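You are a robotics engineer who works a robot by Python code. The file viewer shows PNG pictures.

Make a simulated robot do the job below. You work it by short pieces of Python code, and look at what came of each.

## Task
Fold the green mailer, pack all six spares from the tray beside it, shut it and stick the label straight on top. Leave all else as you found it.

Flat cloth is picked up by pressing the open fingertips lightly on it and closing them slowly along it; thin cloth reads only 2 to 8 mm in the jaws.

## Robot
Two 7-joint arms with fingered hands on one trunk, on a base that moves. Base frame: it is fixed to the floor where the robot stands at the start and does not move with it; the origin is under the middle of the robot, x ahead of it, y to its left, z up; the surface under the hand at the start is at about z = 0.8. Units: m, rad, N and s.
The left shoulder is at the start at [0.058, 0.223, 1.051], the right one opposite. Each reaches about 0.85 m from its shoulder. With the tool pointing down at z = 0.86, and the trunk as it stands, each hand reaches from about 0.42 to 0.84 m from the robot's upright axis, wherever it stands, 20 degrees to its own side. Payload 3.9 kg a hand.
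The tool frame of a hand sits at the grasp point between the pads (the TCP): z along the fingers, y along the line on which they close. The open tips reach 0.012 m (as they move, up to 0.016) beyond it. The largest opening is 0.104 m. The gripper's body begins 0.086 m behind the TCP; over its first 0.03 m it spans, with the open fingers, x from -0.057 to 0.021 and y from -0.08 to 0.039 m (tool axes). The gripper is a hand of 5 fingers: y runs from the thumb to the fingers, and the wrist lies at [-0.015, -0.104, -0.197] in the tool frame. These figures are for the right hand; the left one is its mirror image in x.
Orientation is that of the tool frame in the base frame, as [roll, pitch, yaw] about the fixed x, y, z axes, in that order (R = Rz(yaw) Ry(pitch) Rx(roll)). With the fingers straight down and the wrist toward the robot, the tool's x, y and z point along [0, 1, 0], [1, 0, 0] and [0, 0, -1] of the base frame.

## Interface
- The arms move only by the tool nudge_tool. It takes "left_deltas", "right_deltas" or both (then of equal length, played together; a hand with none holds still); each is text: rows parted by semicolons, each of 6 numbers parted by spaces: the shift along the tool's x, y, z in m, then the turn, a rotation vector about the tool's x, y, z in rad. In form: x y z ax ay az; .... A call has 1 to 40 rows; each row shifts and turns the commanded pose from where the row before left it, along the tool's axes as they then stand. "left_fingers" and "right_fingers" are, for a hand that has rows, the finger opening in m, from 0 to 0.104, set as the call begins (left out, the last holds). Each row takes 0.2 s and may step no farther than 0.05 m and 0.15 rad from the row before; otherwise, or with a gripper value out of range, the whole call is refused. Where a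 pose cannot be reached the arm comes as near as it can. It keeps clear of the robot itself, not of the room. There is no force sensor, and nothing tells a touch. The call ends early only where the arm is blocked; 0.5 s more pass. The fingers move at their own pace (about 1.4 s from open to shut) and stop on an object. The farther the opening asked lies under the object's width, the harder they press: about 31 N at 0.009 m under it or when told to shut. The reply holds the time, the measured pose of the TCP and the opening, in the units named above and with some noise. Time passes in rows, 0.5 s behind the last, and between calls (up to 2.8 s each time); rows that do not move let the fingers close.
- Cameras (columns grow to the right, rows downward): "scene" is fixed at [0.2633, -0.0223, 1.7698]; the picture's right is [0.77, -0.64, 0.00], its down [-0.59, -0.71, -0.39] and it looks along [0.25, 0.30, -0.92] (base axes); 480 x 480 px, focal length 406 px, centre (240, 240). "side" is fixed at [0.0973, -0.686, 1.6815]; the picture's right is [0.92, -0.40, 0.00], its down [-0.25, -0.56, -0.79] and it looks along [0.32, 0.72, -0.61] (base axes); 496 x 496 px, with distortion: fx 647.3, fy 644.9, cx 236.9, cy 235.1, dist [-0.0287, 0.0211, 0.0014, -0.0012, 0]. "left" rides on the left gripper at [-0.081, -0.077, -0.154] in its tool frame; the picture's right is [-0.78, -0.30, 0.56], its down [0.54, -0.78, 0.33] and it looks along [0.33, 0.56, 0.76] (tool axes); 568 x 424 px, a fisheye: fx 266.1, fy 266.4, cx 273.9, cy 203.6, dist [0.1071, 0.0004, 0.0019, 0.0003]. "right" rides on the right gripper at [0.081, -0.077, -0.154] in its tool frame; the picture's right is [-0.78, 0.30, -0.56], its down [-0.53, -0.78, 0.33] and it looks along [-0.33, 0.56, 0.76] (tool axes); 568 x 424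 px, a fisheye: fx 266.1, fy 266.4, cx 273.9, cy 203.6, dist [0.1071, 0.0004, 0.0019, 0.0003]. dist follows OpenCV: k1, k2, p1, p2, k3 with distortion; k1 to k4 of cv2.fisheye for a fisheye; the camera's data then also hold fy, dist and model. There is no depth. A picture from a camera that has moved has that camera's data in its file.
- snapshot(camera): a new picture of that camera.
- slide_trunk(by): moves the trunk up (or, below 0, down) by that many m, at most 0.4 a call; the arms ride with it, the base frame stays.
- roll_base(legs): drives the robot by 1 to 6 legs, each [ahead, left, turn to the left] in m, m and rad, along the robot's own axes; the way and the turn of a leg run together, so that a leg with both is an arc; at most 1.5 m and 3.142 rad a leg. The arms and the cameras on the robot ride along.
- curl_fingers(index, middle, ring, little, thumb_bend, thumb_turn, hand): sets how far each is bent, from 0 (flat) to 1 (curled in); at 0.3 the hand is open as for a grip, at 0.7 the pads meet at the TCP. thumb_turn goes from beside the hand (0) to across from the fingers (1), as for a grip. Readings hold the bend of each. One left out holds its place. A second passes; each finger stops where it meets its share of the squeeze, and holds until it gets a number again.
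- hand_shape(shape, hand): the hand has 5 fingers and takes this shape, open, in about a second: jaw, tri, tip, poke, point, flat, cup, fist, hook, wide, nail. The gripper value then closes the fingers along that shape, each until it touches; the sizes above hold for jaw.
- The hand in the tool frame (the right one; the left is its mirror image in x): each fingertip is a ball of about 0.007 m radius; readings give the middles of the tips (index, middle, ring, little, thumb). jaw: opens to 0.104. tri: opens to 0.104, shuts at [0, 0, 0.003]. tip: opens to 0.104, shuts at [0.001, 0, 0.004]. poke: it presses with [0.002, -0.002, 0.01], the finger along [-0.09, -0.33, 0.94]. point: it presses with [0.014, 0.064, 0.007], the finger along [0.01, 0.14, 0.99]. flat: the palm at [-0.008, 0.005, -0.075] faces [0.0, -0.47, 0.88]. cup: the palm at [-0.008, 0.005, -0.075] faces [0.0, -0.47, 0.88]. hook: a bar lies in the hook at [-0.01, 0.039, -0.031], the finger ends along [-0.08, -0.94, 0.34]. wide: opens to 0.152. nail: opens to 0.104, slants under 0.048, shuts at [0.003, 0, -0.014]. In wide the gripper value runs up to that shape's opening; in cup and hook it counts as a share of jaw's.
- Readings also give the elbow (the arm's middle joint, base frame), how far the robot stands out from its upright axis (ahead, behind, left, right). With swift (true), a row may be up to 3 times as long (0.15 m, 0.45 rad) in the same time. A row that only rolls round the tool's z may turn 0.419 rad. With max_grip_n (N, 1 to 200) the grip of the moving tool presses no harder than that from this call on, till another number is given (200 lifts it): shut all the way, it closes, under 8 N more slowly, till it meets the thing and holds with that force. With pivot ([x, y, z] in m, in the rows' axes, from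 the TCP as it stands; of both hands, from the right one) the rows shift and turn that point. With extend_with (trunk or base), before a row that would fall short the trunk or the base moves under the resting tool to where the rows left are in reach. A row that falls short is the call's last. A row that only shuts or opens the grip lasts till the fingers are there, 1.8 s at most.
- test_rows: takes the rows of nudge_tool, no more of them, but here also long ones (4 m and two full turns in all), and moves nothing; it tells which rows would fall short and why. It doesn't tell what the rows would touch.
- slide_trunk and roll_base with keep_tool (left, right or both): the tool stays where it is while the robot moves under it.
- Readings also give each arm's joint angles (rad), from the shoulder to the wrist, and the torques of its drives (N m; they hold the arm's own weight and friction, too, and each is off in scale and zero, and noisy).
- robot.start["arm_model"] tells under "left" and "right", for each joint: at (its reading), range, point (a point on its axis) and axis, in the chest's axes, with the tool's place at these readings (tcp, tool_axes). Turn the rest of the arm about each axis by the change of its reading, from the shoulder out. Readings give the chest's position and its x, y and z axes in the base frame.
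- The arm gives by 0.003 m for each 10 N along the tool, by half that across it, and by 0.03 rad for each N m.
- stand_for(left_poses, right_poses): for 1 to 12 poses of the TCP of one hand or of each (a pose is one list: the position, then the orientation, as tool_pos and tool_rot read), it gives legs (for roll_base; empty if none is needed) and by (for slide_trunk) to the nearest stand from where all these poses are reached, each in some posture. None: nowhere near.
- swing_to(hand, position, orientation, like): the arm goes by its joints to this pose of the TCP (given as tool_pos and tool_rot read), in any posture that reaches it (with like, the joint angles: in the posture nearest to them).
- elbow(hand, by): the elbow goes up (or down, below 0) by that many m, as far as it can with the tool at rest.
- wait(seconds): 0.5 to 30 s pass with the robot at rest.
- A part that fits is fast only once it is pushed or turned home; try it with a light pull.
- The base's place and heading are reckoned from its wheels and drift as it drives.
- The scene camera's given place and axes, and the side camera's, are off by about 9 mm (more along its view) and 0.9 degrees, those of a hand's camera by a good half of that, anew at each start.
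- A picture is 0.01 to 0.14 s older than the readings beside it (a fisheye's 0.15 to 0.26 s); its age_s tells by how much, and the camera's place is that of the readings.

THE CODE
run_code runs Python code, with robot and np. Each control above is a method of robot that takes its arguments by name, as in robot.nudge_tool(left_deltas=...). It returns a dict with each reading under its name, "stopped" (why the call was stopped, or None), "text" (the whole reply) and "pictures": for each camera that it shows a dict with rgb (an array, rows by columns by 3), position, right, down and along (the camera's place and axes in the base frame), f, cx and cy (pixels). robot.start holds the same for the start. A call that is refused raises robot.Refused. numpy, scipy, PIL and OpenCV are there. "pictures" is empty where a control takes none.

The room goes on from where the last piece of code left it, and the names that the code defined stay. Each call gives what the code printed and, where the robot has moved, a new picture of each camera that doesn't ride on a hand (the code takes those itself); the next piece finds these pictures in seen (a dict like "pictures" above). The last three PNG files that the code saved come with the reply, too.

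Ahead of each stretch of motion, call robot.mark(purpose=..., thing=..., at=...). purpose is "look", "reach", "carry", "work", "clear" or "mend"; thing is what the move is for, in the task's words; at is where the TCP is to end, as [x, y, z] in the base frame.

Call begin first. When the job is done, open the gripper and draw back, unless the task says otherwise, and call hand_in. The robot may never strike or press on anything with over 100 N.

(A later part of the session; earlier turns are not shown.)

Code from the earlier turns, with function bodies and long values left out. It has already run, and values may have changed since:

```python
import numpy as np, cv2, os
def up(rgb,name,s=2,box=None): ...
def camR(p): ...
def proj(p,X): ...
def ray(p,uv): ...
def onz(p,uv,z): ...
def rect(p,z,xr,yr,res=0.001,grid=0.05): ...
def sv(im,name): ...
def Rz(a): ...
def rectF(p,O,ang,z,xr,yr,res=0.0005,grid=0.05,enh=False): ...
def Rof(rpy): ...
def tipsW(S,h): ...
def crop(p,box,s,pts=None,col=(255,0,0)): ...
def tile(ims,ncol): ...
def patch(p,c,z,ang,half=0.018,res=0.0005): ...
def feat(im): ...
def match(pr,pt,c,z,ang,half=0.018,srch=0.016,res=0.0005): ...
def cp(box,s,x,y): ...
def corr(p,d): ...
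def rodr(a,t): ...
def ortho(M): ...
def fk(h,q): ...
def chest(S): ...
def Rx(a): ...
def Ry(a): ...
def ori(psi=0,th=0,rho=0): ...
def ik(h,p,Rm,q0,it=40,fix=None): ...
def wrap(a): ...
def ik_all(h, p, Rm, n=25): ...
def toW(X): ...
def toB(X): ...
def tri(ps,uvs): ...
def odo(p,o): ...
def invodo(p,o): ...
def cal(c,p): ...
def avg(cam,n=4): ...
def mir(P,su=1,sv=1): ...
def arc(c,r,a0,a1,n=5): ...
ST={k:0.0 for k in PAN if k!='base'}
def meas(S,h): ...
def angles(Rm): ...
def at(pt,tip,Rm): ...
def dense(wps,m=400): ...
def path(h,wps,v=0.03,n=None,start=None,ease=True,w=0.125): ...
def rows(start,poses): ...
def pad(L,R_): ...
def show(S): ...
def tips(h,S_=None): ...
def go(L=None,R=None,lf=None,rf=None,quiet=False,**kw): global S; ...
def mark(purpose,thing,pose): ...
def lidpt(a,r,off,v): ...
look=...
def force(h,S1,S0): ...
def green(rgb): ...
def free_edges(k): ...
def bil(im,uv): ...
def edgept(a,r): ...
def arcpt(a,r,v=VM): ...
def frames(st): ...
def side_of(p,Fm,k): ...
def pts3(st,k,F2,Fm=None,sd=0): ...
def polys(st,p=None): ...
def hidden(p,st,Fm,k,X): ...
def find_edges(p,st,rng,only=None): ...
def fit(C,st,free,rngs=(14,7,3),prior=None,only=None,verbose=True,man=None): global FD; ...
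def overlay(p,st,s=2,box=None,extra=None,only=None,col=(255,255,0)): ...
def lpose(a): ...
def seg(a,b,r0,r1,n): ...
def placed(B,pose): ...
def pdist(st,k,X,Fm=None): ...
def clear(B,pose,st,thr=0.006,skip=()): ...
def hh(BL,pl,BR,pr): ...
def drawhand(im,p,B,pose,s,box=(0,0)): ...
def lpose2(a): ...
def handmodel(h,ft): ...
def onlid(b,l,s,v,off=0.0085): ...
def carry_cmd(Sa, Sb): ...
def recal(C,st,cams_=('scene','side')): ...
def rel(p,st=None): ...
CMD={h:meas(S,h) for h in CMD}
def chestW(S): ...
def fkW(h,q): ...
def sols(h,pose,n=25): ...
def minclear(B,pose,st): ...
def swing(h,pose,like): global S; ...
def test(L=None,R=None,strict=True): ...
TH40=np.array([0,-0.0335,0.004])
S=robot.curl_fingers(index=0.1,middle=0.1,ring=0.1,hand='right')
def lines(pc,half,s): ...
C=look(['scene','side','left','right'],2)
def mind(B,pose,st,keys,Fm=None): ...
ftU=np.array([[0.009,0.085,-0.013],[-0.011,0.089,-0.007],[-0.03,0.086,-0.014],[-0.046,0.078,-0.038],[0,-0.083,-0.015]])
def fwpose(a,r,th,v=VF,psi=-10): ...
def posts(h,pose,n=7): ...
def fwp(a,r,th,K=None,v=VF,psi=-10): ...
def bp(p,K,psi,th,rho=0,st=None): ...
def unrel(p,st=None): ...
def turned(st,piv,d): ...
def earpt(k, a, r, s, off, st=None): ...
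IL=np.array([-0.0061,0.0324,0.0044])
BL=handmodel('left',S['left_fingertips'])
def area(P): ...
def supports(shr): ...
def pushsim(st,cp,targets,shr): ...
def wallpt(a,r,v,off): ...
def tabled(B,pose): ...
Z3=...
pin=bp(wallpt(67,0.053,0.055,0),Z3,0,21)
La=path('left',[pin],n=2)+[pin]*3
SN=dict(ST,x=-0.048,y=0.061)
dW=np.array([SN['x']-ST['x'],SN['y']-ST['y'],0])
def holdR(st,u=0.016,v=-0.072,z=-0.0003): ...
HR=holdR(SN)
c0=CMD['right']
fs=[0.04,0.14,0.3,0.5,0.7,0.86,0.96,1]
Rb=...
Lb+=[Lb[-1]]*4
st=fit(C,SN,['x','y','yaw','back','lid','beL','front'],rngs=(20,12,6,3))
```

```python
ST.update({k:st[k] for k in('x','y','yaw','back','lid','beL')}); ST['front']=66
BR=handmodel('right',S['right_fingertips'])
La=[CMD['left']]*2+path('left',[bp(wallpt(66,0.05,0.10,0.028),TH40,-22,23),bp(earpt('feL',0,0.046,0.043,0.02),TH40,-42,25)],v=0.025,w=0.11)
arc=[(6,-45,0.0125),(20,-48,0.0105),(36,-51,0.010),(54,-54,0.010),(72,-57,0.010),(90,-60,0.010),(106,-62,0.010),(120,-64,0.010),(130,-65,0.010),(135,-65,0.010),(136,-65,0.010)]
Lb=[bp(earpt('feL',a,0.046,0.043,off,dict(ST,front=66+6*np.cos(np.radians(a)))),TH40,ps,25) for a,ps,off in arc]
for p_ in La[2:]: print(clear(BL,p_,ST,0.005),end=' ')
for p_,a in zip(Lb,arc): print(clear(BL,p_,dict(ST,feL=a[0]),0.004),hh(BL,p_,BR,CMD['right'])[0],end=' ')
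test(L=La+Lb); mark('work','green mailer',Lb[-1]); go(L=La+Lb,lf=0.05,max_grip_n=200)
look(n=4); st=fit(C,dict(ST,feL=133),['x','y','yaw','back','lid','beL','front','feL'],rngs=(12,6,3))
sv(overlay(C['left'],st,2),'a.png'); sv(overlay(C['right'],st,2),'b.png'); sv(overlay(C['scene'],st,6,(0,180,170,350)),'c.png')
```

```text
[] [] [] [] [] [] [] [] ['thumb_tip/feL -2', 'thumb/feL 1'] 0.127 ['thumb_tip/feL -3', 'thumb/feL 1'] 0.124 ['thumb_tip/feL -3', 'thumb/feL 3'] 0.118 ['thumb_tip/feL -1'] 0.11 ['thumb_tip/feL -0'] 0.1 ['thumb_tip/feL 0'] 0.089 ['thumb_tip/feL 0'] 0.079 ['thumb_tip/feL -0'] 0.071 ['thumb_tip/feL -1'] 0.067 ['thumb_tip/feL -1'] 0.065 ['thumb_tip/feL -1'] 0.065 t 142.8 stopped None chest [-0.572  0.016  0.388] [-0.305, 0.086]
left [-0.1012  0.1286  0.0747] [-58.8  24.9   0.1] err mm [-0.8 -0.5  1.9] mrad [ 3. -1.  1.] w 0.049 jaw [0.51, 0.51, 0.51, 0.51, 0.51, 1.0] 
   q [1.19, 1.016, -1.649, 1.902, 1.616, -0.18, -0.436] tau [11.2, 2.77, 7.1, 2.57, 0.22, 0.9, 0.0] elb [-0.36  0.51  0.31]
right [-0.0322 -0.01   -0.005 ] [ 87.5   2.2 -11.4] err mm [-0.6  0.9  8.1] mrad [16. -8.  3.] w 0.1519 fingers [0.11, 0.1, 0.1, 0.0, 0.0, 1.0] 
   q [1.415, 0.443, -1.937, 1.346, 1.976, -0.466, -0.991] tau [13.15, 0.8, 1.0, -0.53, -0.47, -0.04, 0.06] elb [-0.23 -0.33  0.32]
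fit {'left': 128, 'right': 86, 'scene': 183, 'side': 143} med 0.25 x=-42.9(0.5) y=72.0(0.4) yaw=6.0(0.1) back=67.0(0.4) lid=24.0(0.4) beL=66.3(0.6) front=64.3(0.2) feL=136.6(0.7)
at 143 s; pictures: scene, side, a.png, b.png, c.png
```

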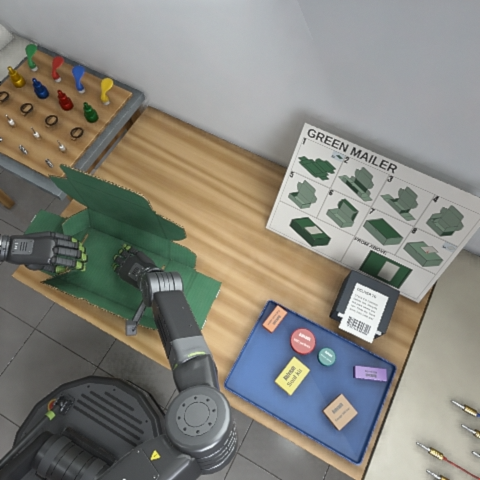

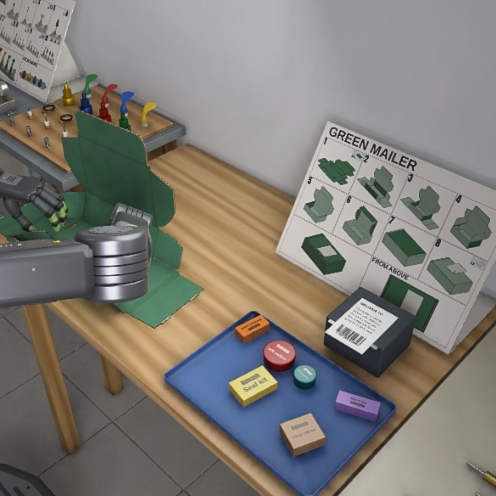

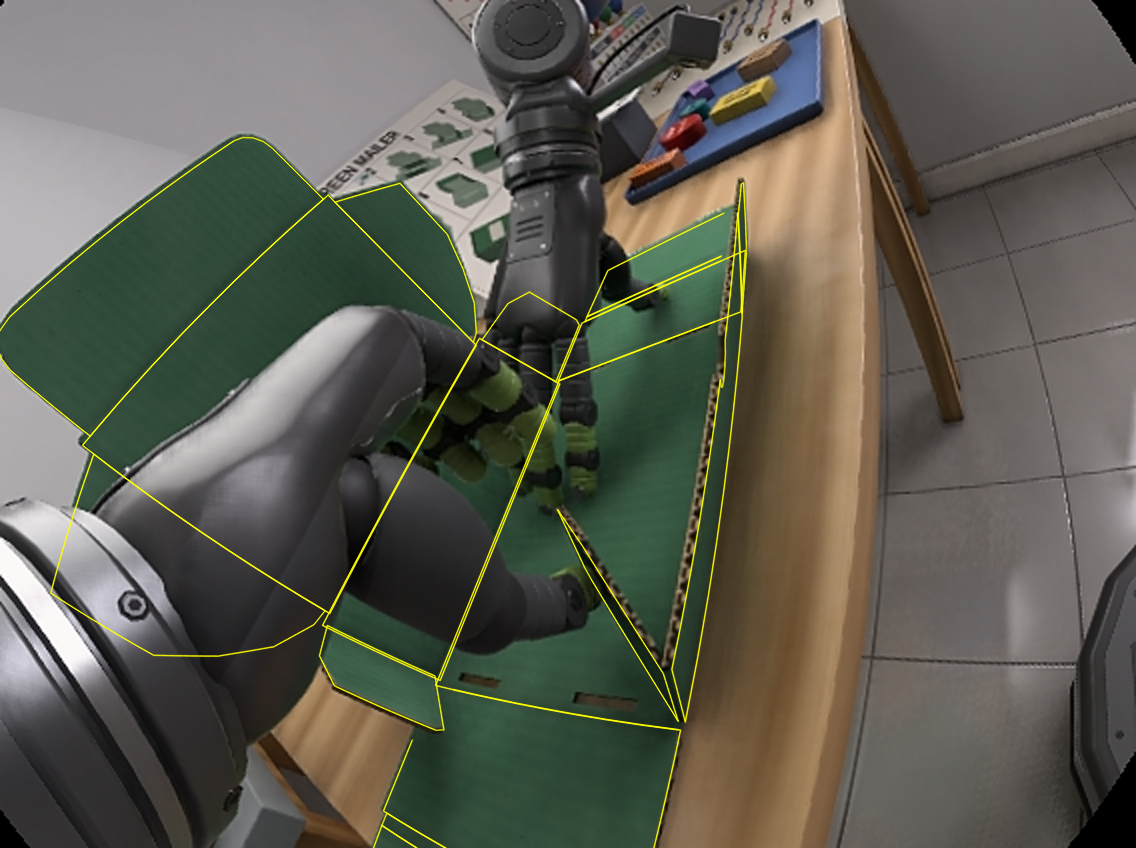

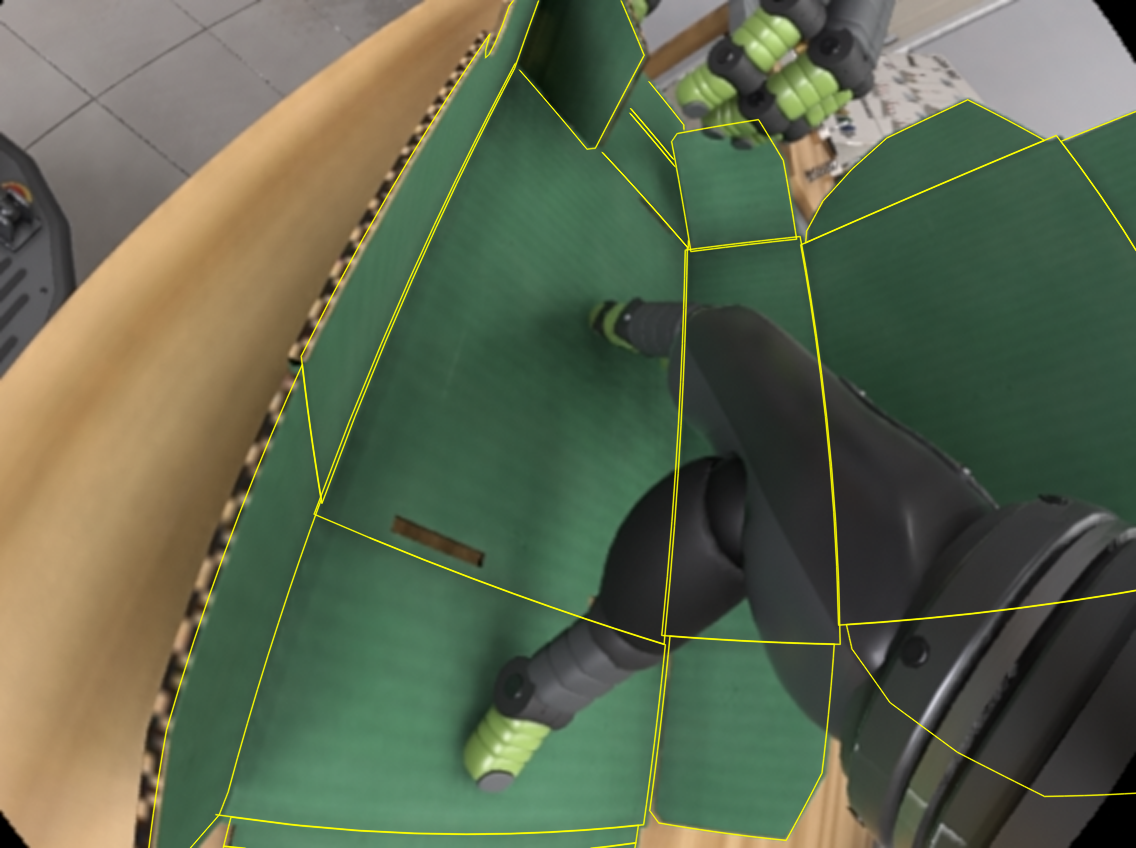

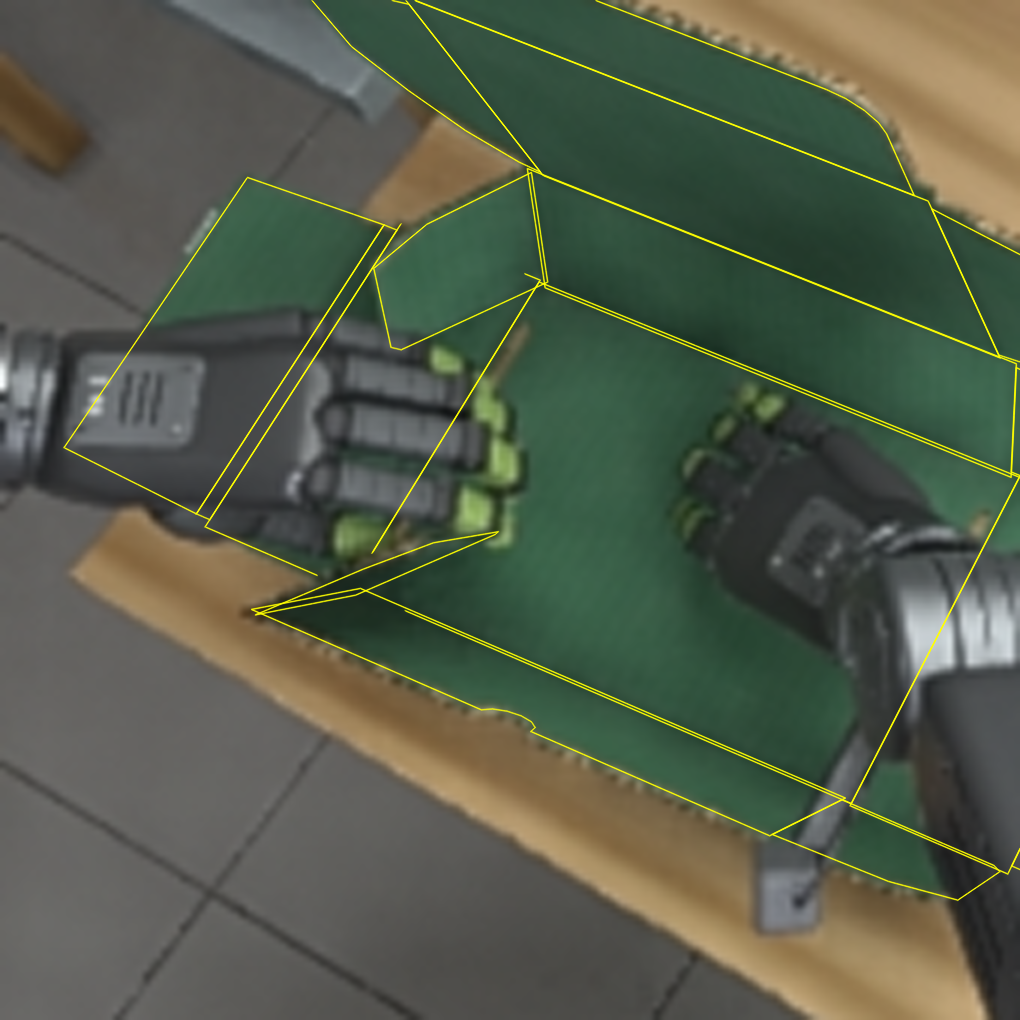

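```python
ST.update({k:st[k] for k in('x','y','yaw','back','lid','beL')}); ST.update(front=66,feL=67)
def flappt(al,be,s,off,u=-0.012,sg=1):
    a=np.radians(al); g=a+np.radians(be)/2; b=a+np.radians(be)
    q=np.array([0.1185,0])+0.0715*np.array([np.cos(a),np.sin(a)])+0.0067*np.array([np.cos(g),np.sin(g)])+s*np.array([np.cos(b),np.sin(b)])+off*np.array([np.sin(b),-np.cos(b)])
    return np.array([u,sg*q[0],q[1]])
print(unrel(tips('left')).round(3))
La=path('left',[bp((-0.054,0.15,0.062),TH40,-68,34),bp((-0.035,0.24,0.052),TH40,-72,45),bp((-0.02,0.290,0.018),TH40,-75,50),bp((-0.018,0.290,-0.014),TH40,-75,50),bp((-0.016,0.27,-0.023),TH40,-75,50),bp((-0.016,0.251,-0.021),TH40,-75,50)],v=0.028)
for p_ in La: print(clear(BL,p_,ST,0.005),tabled(BL,p_),end=' ')
arc=[(2,1,0.018,-75,50),(8,4,0.014,-75,49),(17,7,0.011,-76,47),(28,8,0.010,-77,44),(40,8,0.010,-79,41),(52,8,0.010,-81,38),(64,8,0.010,-83,35),(75,8,0.010,-85,32),(83,9,0.010,-86,30),(86,10,0.010,-87,29)]
Lb=[bp(flappt(a,b,0.053,off,-0.016),TH40,ps,th) for a,b,off,ps,th in arc]
fut=[bp(flappt(90,b,0.05,0.01,-0.016),TH40,-90,th) for b,th in[(25,27),(45,25),(65,23),(85,21),(100,20)]]
print(); print([(clear(BL,p_,dict(ST,outL=a[0],topL=a[1]/2,inL=a[1]/2),0.004)) for p_,a in zip(Lb,arc)],hh(BL,fut[-1],BR,CMD['right']),clear(BL,fut[-1],ST,0.02))
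test(L=La+Lb+fut); mark('work','green mailer',Lb[-1]); go(L=La+Lb)
look(n=4); st=fit(C,dict(ST,outL=86,topL=5,inL=5,feL=88,beL=88),['x','y','yaw','back','lid','beL','front','feL','outL','inL'],rngs=(14,7,3))
sv(overlay(C['left'],st,2),'a.png'); sv(overlay(C['right'],st,2),'b.png'); sv(overlay(C['scene'],st,6,(0,180,170,350)),'c.png')
```

```text
[[-0.045  0.032  0.085]
 [-0.029  0.039  0.084]
 [-0.015  0.047  0.089]
 [-0.002  0.056  0.1  ]
 [-0.064  0.088  0.058]]
[] 0.051 ['thumb/feL -7'] 0.054 ['thumb_tip/feL -3'] 0.056 [] 0.055 [] 0.053 [] 0.05 [] 0.049 [] 0.055 [] 0.063 [] 0.05 [] 0.027 [] 0.021 ['thumb/inL 0'] 0.021 
[['thumb/inL -1'], ['thumb_tip/inL 2', 'thumb/inL -2'], ['thumb_tip/inL -1', 'thumb/inL -2'], ['thumb_tip/inL -1', 'thumb/inL 0'], ['thumb_tip/inL -1', 'thumb/inL 3'], ['thumb_tip/inL -1'], ['thumb_tip/inL -0'], ['thumb_tip/inL 0'], ['thumb_tip/inL 1'], ['thumb_tip/inL 1']] (0.047, 'middle', 'palm') []
t 147.7 stopped None chest [-0.572  0.016  0.39 ] [-0.305, 0.086]
left [-0.0698  0.1711  0.1529] [-81.1  29.1  -0.1] err mm [-1.9  0.7  1.4] mrad [-2.  1. -3.] w 0.0497 jaw [0.51, 0.51, 0.51, 0.51, 0.51, 1.0] 
   q [0.798, 0.81, -0.705, 1.543, 2.032, -1.124, -1.127] tau [12.7, 5.09, 7.03, 3.5, 1.13, 0.56, -0.02] elb [-0.36  0.47  0.23]
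right [-0.032  -0.0099 -0.005 ] [ 87.5   2.2 -11.3] err mm [-0.5  1.   8.1] mrad [16. -6.  3.] w 0.1517 fingers [0.12, 0.1, 0.1, 0.0, 0.0, 1.0] 
   q [1.412, 0.442, -1.937, 1.342, 1.977, -0.464, -0.993] tau [12.68, 0.07, 0.84, -0.57, -0.54, -0.12, 0.0] elb [-0.23 -0.33  0.32]
fit {'left': 112, 'right': 71, 'scene': 198, 'side': 163} med 0.26 x=-43.4(0.5) y=70.3(0.4) yaw=5.9(0.1) back=65.6(0.3) lid=24.3(0.4) beL=82.3(3.6) front=60.2(0.3) feL=81.0(1.6) outL=83.1(0.5) inL=9.1(1.2)
at 148 s; pictures: scene, side, a.png, b.png, c.png
```

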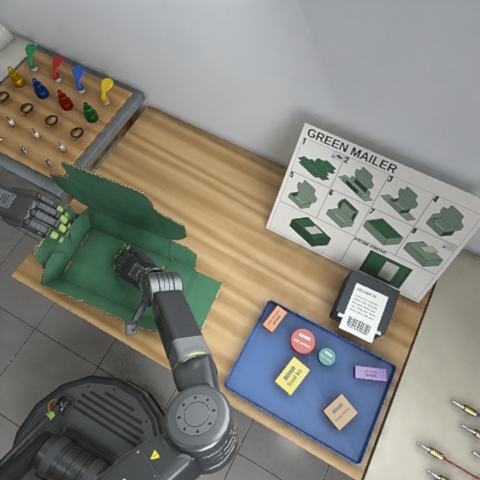

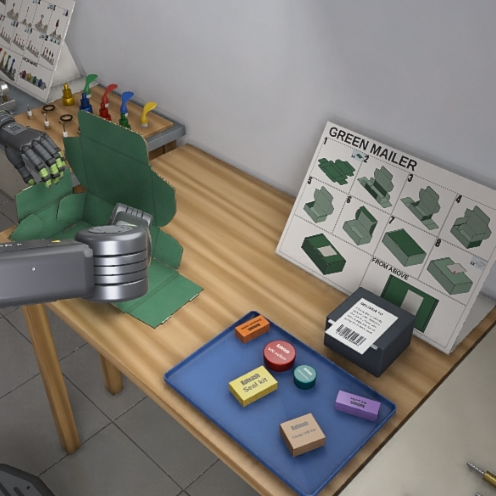

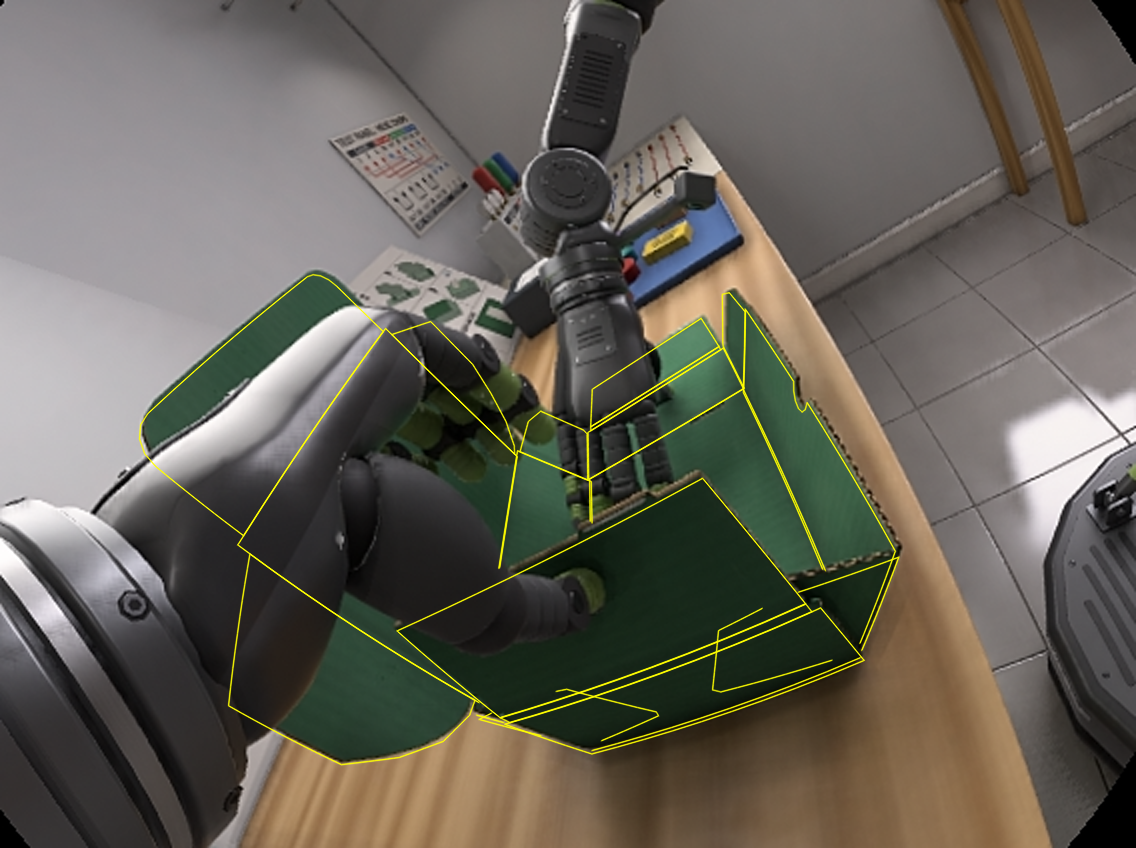

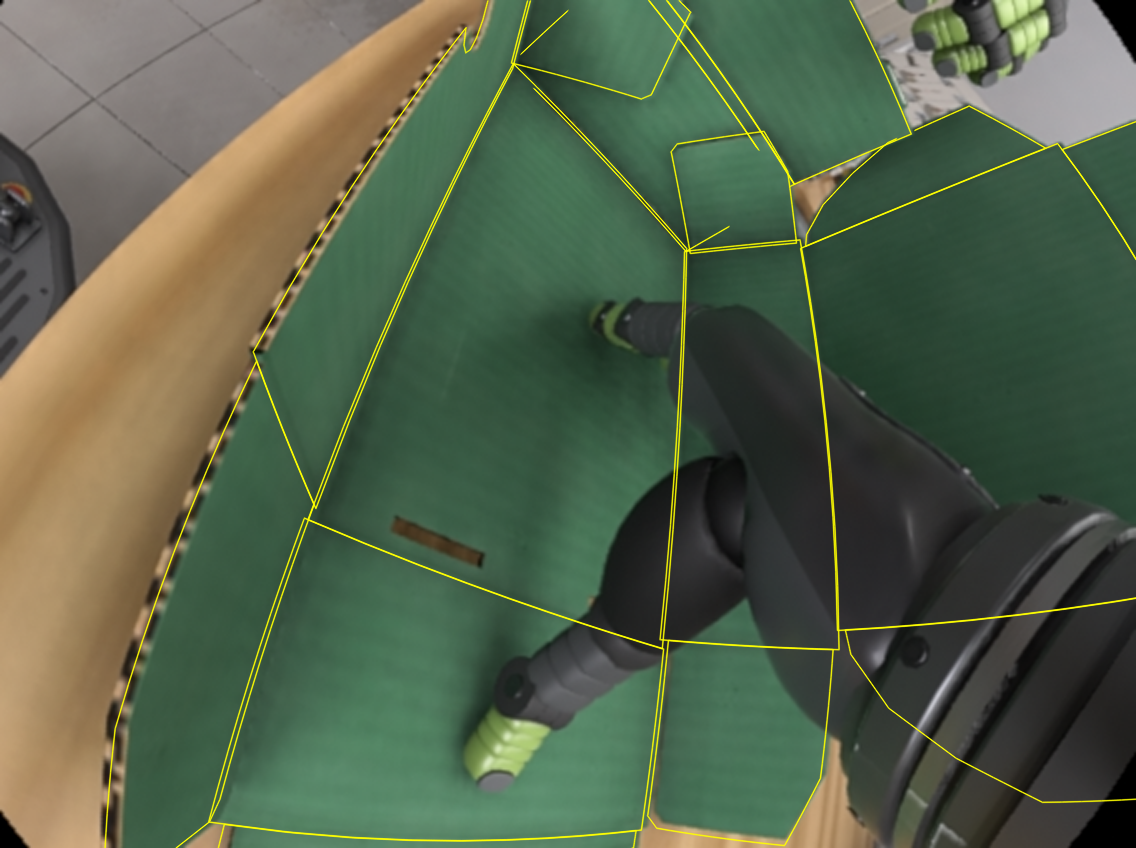

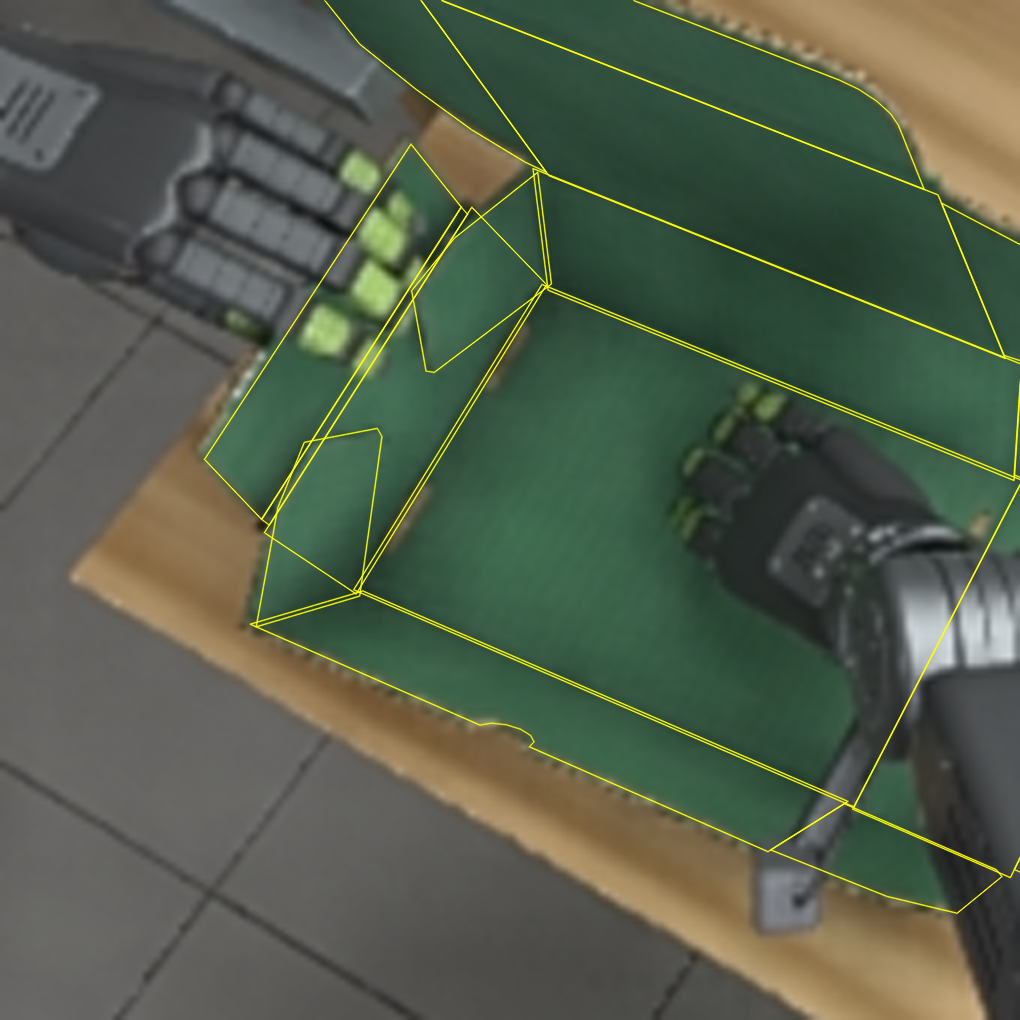

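```python
ST.update({k:st[k] for k in('x','y','yaw','back','lid','front')}); ST.update(outL=90,feL=90,beL=90)
arc=[(89,14,28.5),(91,24,27.5),(92,36,26.5),(92,48,25),(91,59,24),(90,68,23),(90,72,22.5)]
Lb=[bp(flappt(a,b,0.052,0.0095,-0.014),TH40,-89,th) for a,b,th in arc]
test(L=Lb); mark('work','green mailer',Lb[-1]); go(L=Lb)
look(n=4); st=fit(C,dict(ST,outL=92,topL=35,inL=35,feL=95,beL=95,front=68,back=72),['x','y','yaw','back','lid','front','outL','inL'],rngs=(16,8,3))
sv(overlay(C['left'],st,2),'a.png'); sv(crop(C['right'],(150,0,450,230),4),'b.png'); sv(tile([crop(C['scene'],(10,170,140,310),7),crop(C['side'],(0,140,130,280),7)],2),'c.png')
```

```text
t 149.6 stopped None chest [-0.572  0.015  0.39 ] [-0.305, 0.086]
left [-0.0605  0.1079  0.1215] [-83.2  22.3   0.1] err mm [0.3 0.6 3. ] mrad [ 3. -1. -2.] w 0.0489 jaw [0.51, 0.51, 0.51, 0.51, 0.51, 1.0] 
   q [0.892, 0.674, -0.862, 1.518, 1.852, -1.075, -1.014] tau [11.56, 3.79, 5.11, 3.14, 0.34, 0.31, -0.05] elb [-0.33  0.43  0.23]
right [-0.0322 -0.0099 -0.005 ] [ 87.5   2.2 -11.3] err mm [-0.6  1.   8.1] mrad [16. -6.  3.] w 0.1517 fingers [0.12, 0.1, 0.1, 0.0, 0.0, 1.0] 
   q [1.414, 0.442, -1.937, 1.342, 1.976, -0.464, -0.991] tau [12.94, 0.99, 1.23, -0.82, -0.52, -0.22, 0.04] elb [-0.23 -0.33  0.32]
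fit {'left': 90, 'right': 56, 'scene': 139, 'side': 129} med 0.25 x=-42.5(0.6) y=72.2(0.5) yaw=5.9(0.1) back=65.6(0.5) lid=24.2(0.6) front=61.6(0.4) outL=95.4(0.9) inL=22.6(1.3)
at 150 s; pictures: scene, side, a.png, b.png, c.png
```

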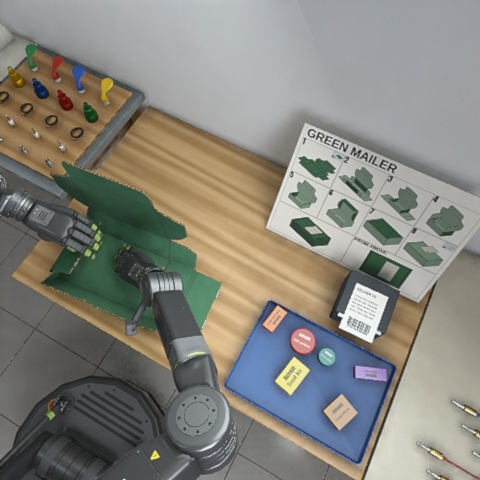

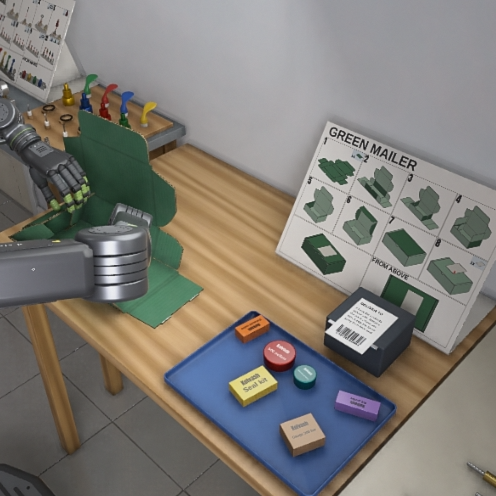

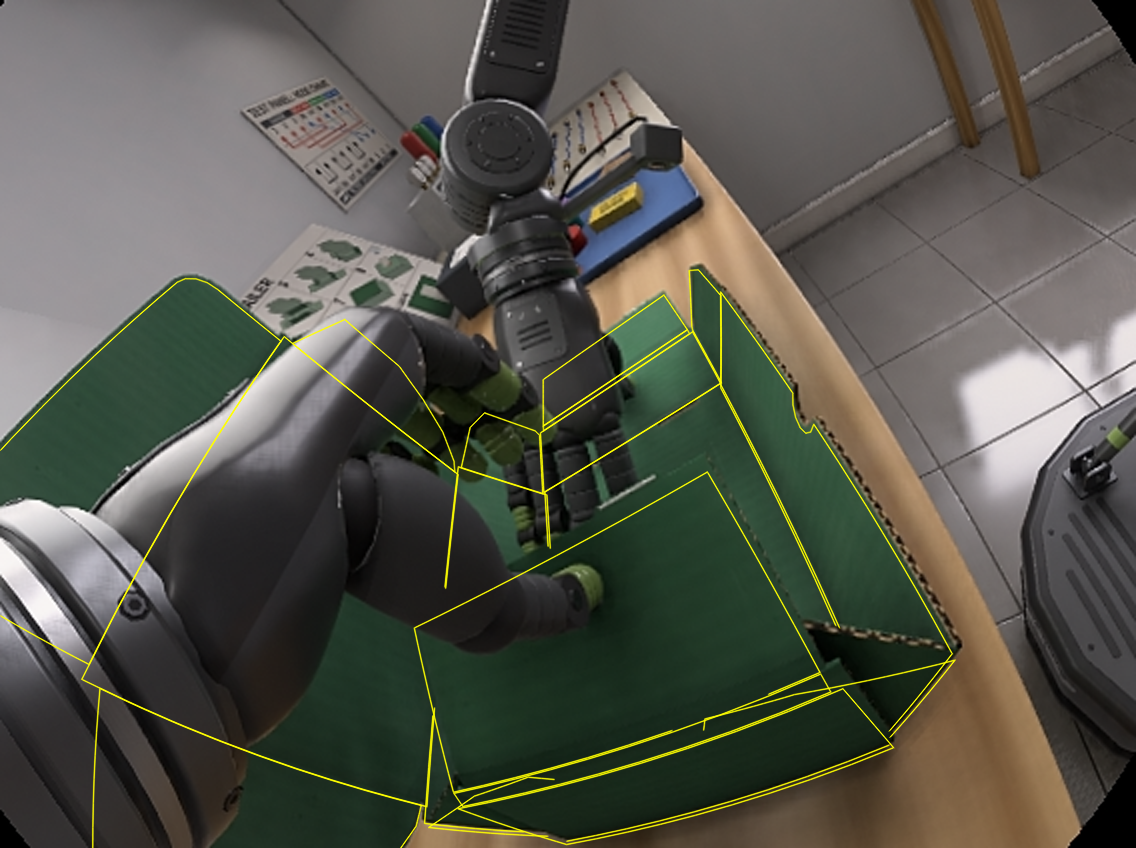

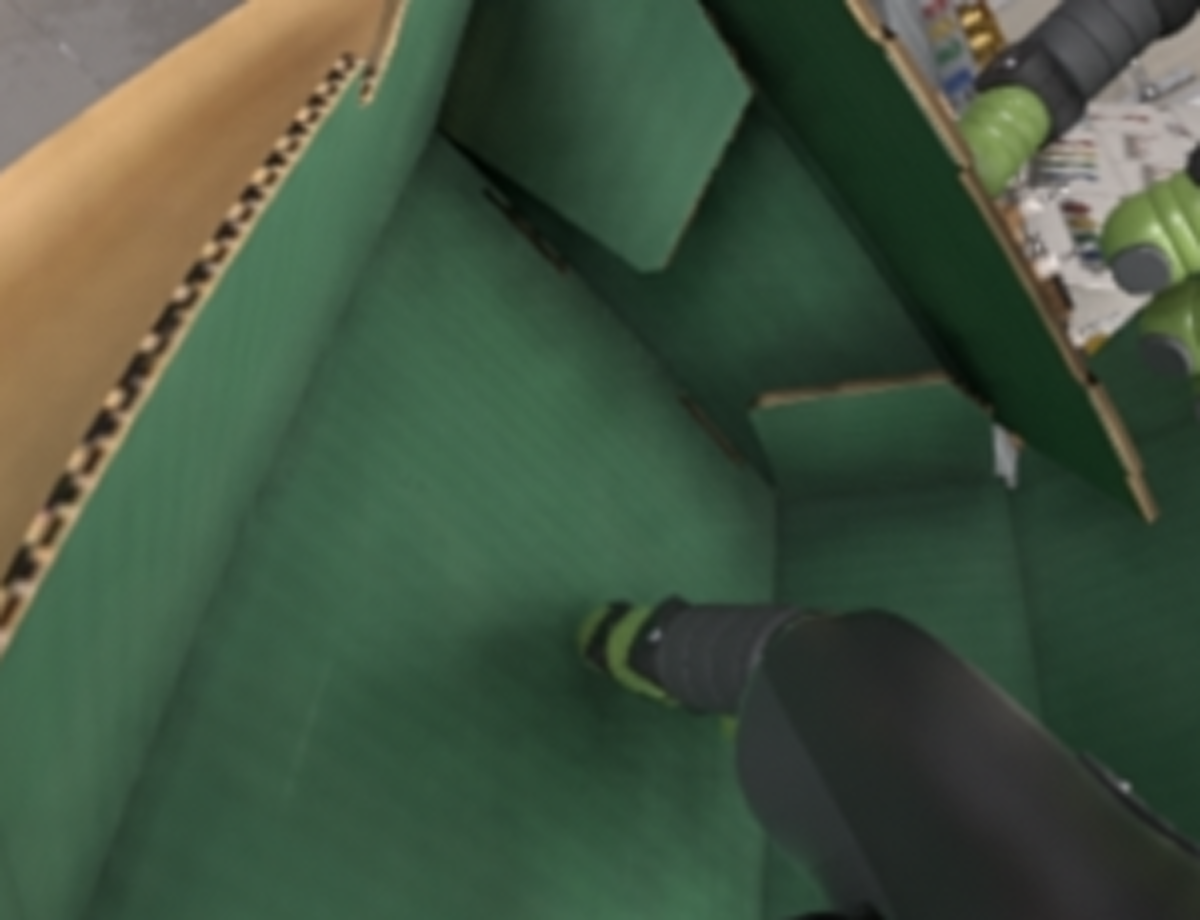

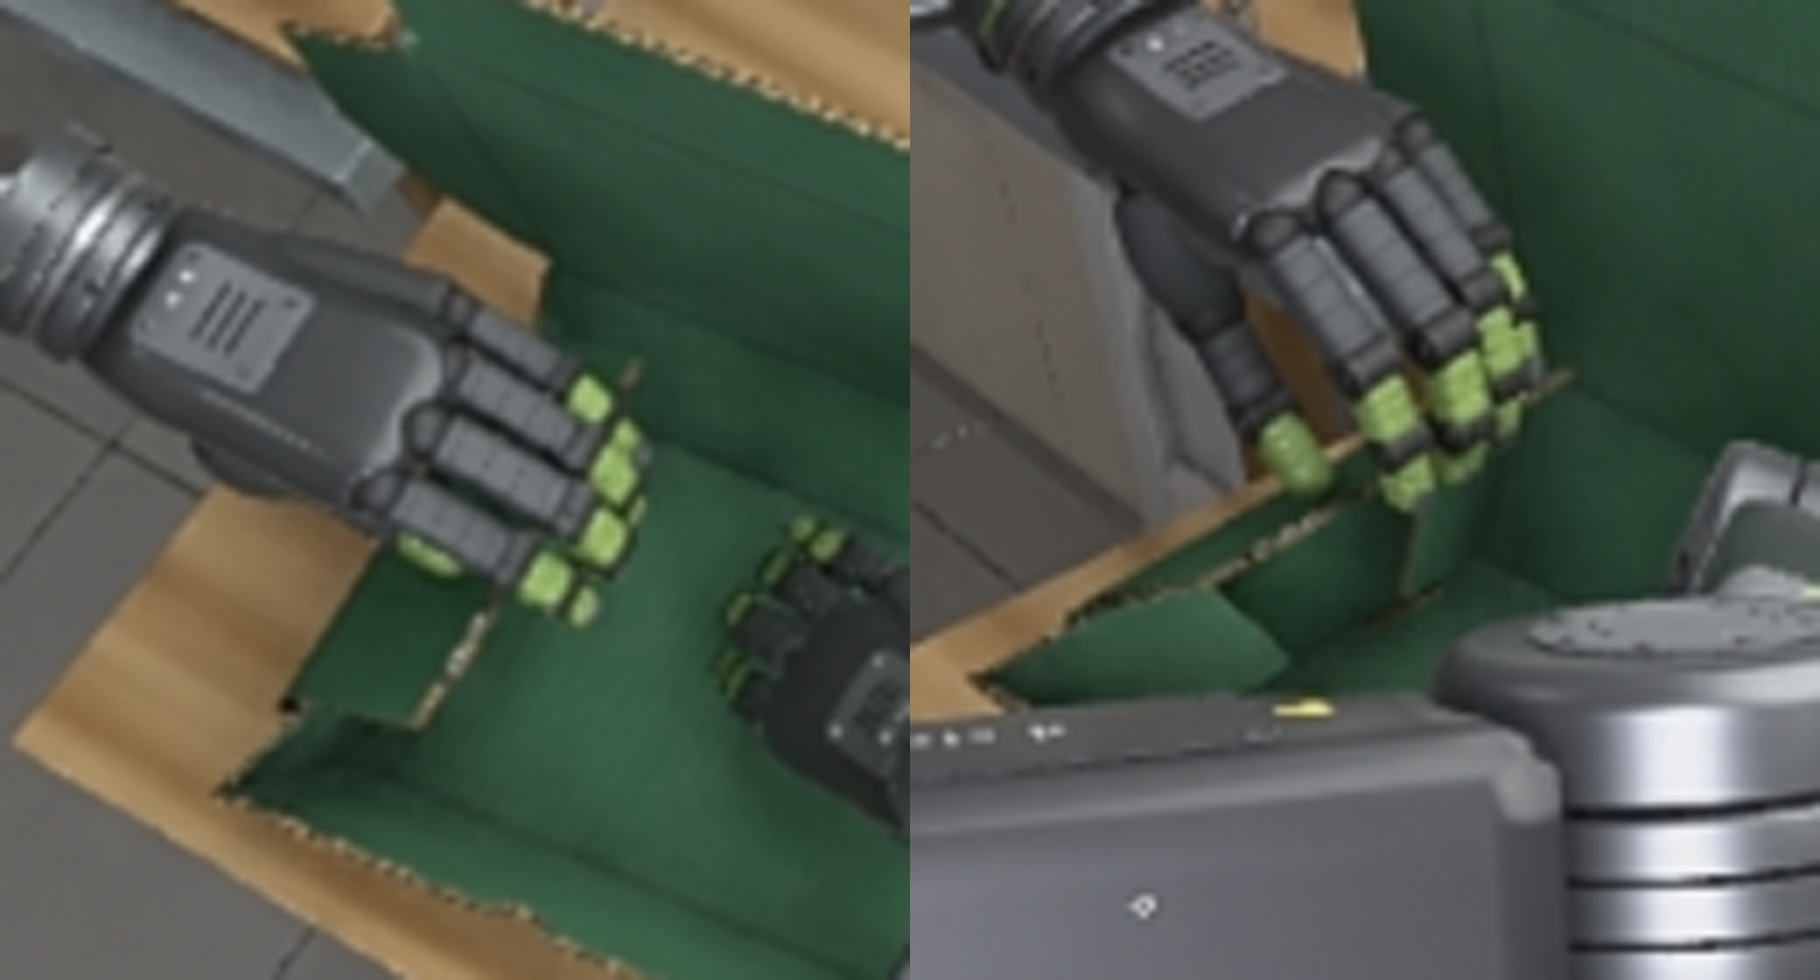

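```python
mp=lambda c,k,f,x,y,s,o=(0,0):(c,k,f,np.array([x/s-.5+o[0],y/s-.5+o[1]]))
man=[mp('right','feL',(-0.081,0.187),655,270,4,(150,0)),mp('right','feL',(-0.131,0.188),752,90,4,(150,0)),mp('right','beL',(0.081,0.187),755,405,4,(150,0)),mp('right','beL',(0.131,0.188),945,372,4,(150,0)),mp('right','inL',(0.0705,0.266),1152,520,4,(150,0)),mp('left','inL',(-0.0705,0.266),708,452,2),mp('left','outL',(-0.0775,0.19),838,660,2)]
st=fit(C,dict(st,outL=102,topL=25,inL=25,feL=115,beL=115),['x','y','yaw','back','lid','front','outL','topL','inL','feL','beL'],rngs=(3,3),man=man*3)
sv(overlay(C['right'],st,4,(150,0,450,230)),'b.png')
ST.update({k:st[k] for k in('x','y','yaw','back','lid','front')})
IR=IL*[-1,1,1]; TR=TH40*[-1,1,1]; BR50=handmodel('right',np.array(S['left_fingertips'])*[-1,1,1]); BL=handmodel('left',S['left_fingertips'])
def dustpt(phi,off,v=-0.152,s=0.262):
    s2=dict(ST,back=phi); Fm=frames(s2); return unrel(Fm['lid'][0]@np.array([s,v,-off])+Fm['lid'][1])
print(dustpt(66,0.009),dustpt(81,0.009))
c0=CMD['right']; HO=(15,10,35)
Ra=[c0]*3+path('right',[(c0[0]+[0,0,0.03],c0[1]),bp((0.0,-0.10,0.14),Z3,62,5,0),bp((0.06,-0.165,0.225),IR,30,8,25),bp(dustpt(66,0.022,-0.172,0.283),IR,*HO),bp(dustpt(66,0.019,-0.154,0.26),IR,*HO)],v=0.036,w=0.13)
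Rb=[bp(dustpt(p_,0.009,-0.153,0.26),IR,*HO) for p_ in(66,70,75,79,81,81,78.5)]
Rc=path('right',[bp(dustpt(78,0.012,-0.172,0.29),IR,*HO),bp((-0.0,-0.15,0.20),IR,12,13,24),bp(wallpt(66,0.10,-0.058,0),Z3,6,20,2),bp(wallpt(66,0.054,-0.055,0),Z3,6,20)],start=Rb[-1],v=0.034)
print(len(Ra),len(Rb),len(Rc))
s3=dict(ST,outL=74,topL=18,inL=18,feL=72,beL=72,front=64)
print([clear(BR50,p_,s3,0.007) for p_ in Ra[5:]]); print([clear(BR50,p_,dict(s3,back=78),0.007) for p_ in Rb[-1:]+Rc])
La=[bp(flappt(a,b,0.051,0.0095,-0.014),TH40,-89,th) for a,b,th in[(90,66,23),(88,54,25),(83,44,27),(77,38,29),(74,36,30)]]
print(min(hh(BL,La[-1],BR50,b) for b in Ra+Rb+Rc)); test(L=La,R=Ra+Rb+Rc,strict=False)
```

```text
fit {'left': 88, 'right': 49, 'scene': 168, 'side': 133} med 0.29 x=-43.6(0.4) y=72.0(0.4) yaw=5.9(0.1) back=65.6(0.3) lid=23.9(0.3) front=62.0(0.2) outL=100.8(0.4) topL=36.2(9.8) inL=14.3(10.4) feL=118.9(0.5) beL=118.2(0.4)
[ 0.1147188  -0.152       0.17786242] [ 0.06700552 -0.152       0.18164404]
18 7 13
[[], [], [], [], [], [], [], [], [], [], [], [], []]
[['index_tip/duR -2', 'middle_tip/duR 1'], ['index_tip/duR -0', 'middle_tip/duR 4'], [], [], [], [], [], [], [], [], [], [], [], []]
(0.098, 'middle', 'index')
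every row is in reach
at 150 s; pictures: scene, side, b.png
```

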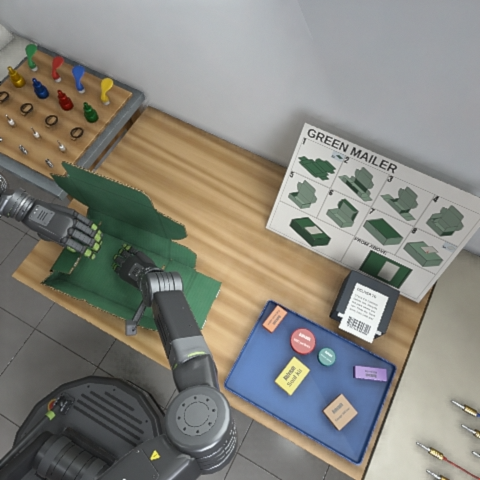

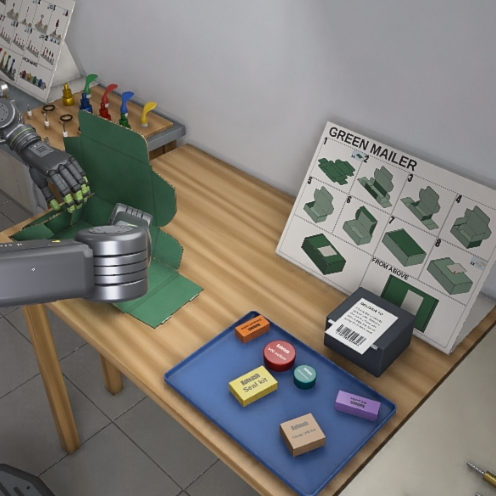

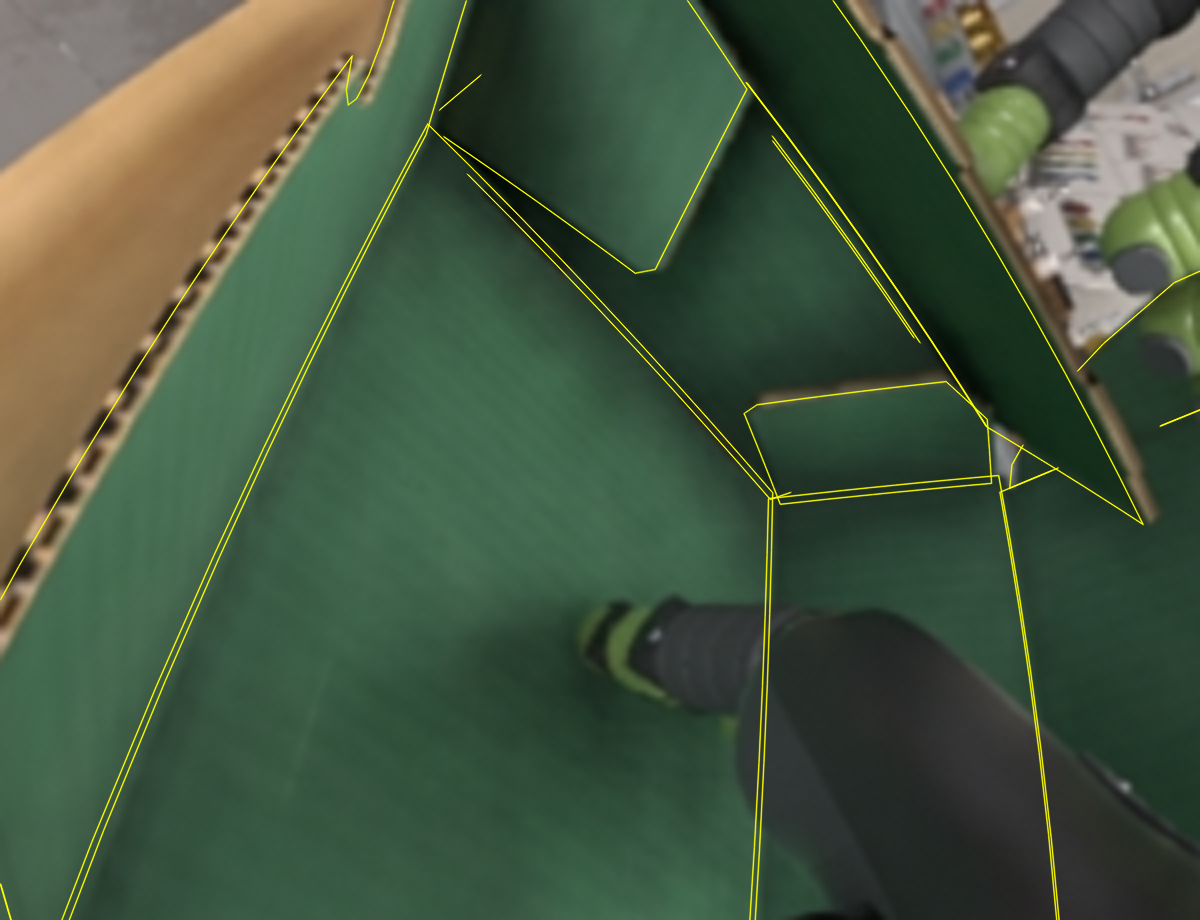

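```python
mark('mend','green mailer',Rb[-1])
go(L=La,R=Ra[:8],quiet=True)
go(R=Ra[8:]+Rb+Rc,rf=0.05); print(S['right_fingertips'])
look(n=4); st=fit(C,dict(s3,back=76),['x','y','yaw','back','lid','front','outL','topL','inL','feL','beL'],rngs=(20,10,5,3),prior={'topL':8,'inL':8})
sv(overlay(C['left'],st,2),'a.png'); sv(overlay(C['right'],st,2),'b.png'); sv(tile([overlay(C['scene'],st,4,(0,130,240,360)),overlay(C['side'],st,4,(0,90,240,340))],2),'c.png')
```

```text
t 160.1 stopped None chest [-0.574  0.017  0.389] [-0.305, 0.086]
left [-0.0711  0.1745  0.148 ] [-82.9  30.2   0. ] err mm [-3.4  2.1  1.2] mrad [-4. -0.  3.] w 0.0493 jaw [0.51, 0.51, 0.51, 0.51, 0.51, 1.0] 
   q [0.803, 0.805, -0.716, 1.503, 2.077, -1.154, -1.187] tau [13.41, 5.34, 6.72, 3.24, 0.99, 0.38, 0.0] elb [-0.36  0.47  0.23]
right [-0.1387  0.0094  0.0594] [11.7 21.7 -0.1] err mm [-2.8  2.3 10.1] mrad [  5. -29.  -4.] w 0.0514 wide [0.46, 0.55, 0.51, 0.51, 0.5, 1.0] 
   q [0.374, 0.346, -0.995, 2.142, -0.297, -1.356, 0.899] tau [4.71, 2.08, 0.49, 0.5, 0.93, -0.81, -0.11] elb [-0.41 -0.3   0.09]
[[0.008, 0.0388, 0.0045], [-0.0113, 0.0268, 0.0033], [-0.0273, 0.033, -0.0001], [-0.0439, 0.0343, -0.0121], [-0.0001, -0.0328, 0.0036]]
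fit {'left': 8, 'right': 8, 'scene': 26, 'side': 18} med 0.37 x=-31.5(0.9) y=56.2(1.2) yaw=0.0(0.3) back=114.6(1.8) lid=-25.5(2.5) front=56.6(0.8) outL=60.4(1.8) topL=24.6(6.0) inL=23.0(5.6) feL=56.9(2.2) beL=72.0(25.0)
at 160 s; pictures: scene, side, a.png, b.png, c.png
```

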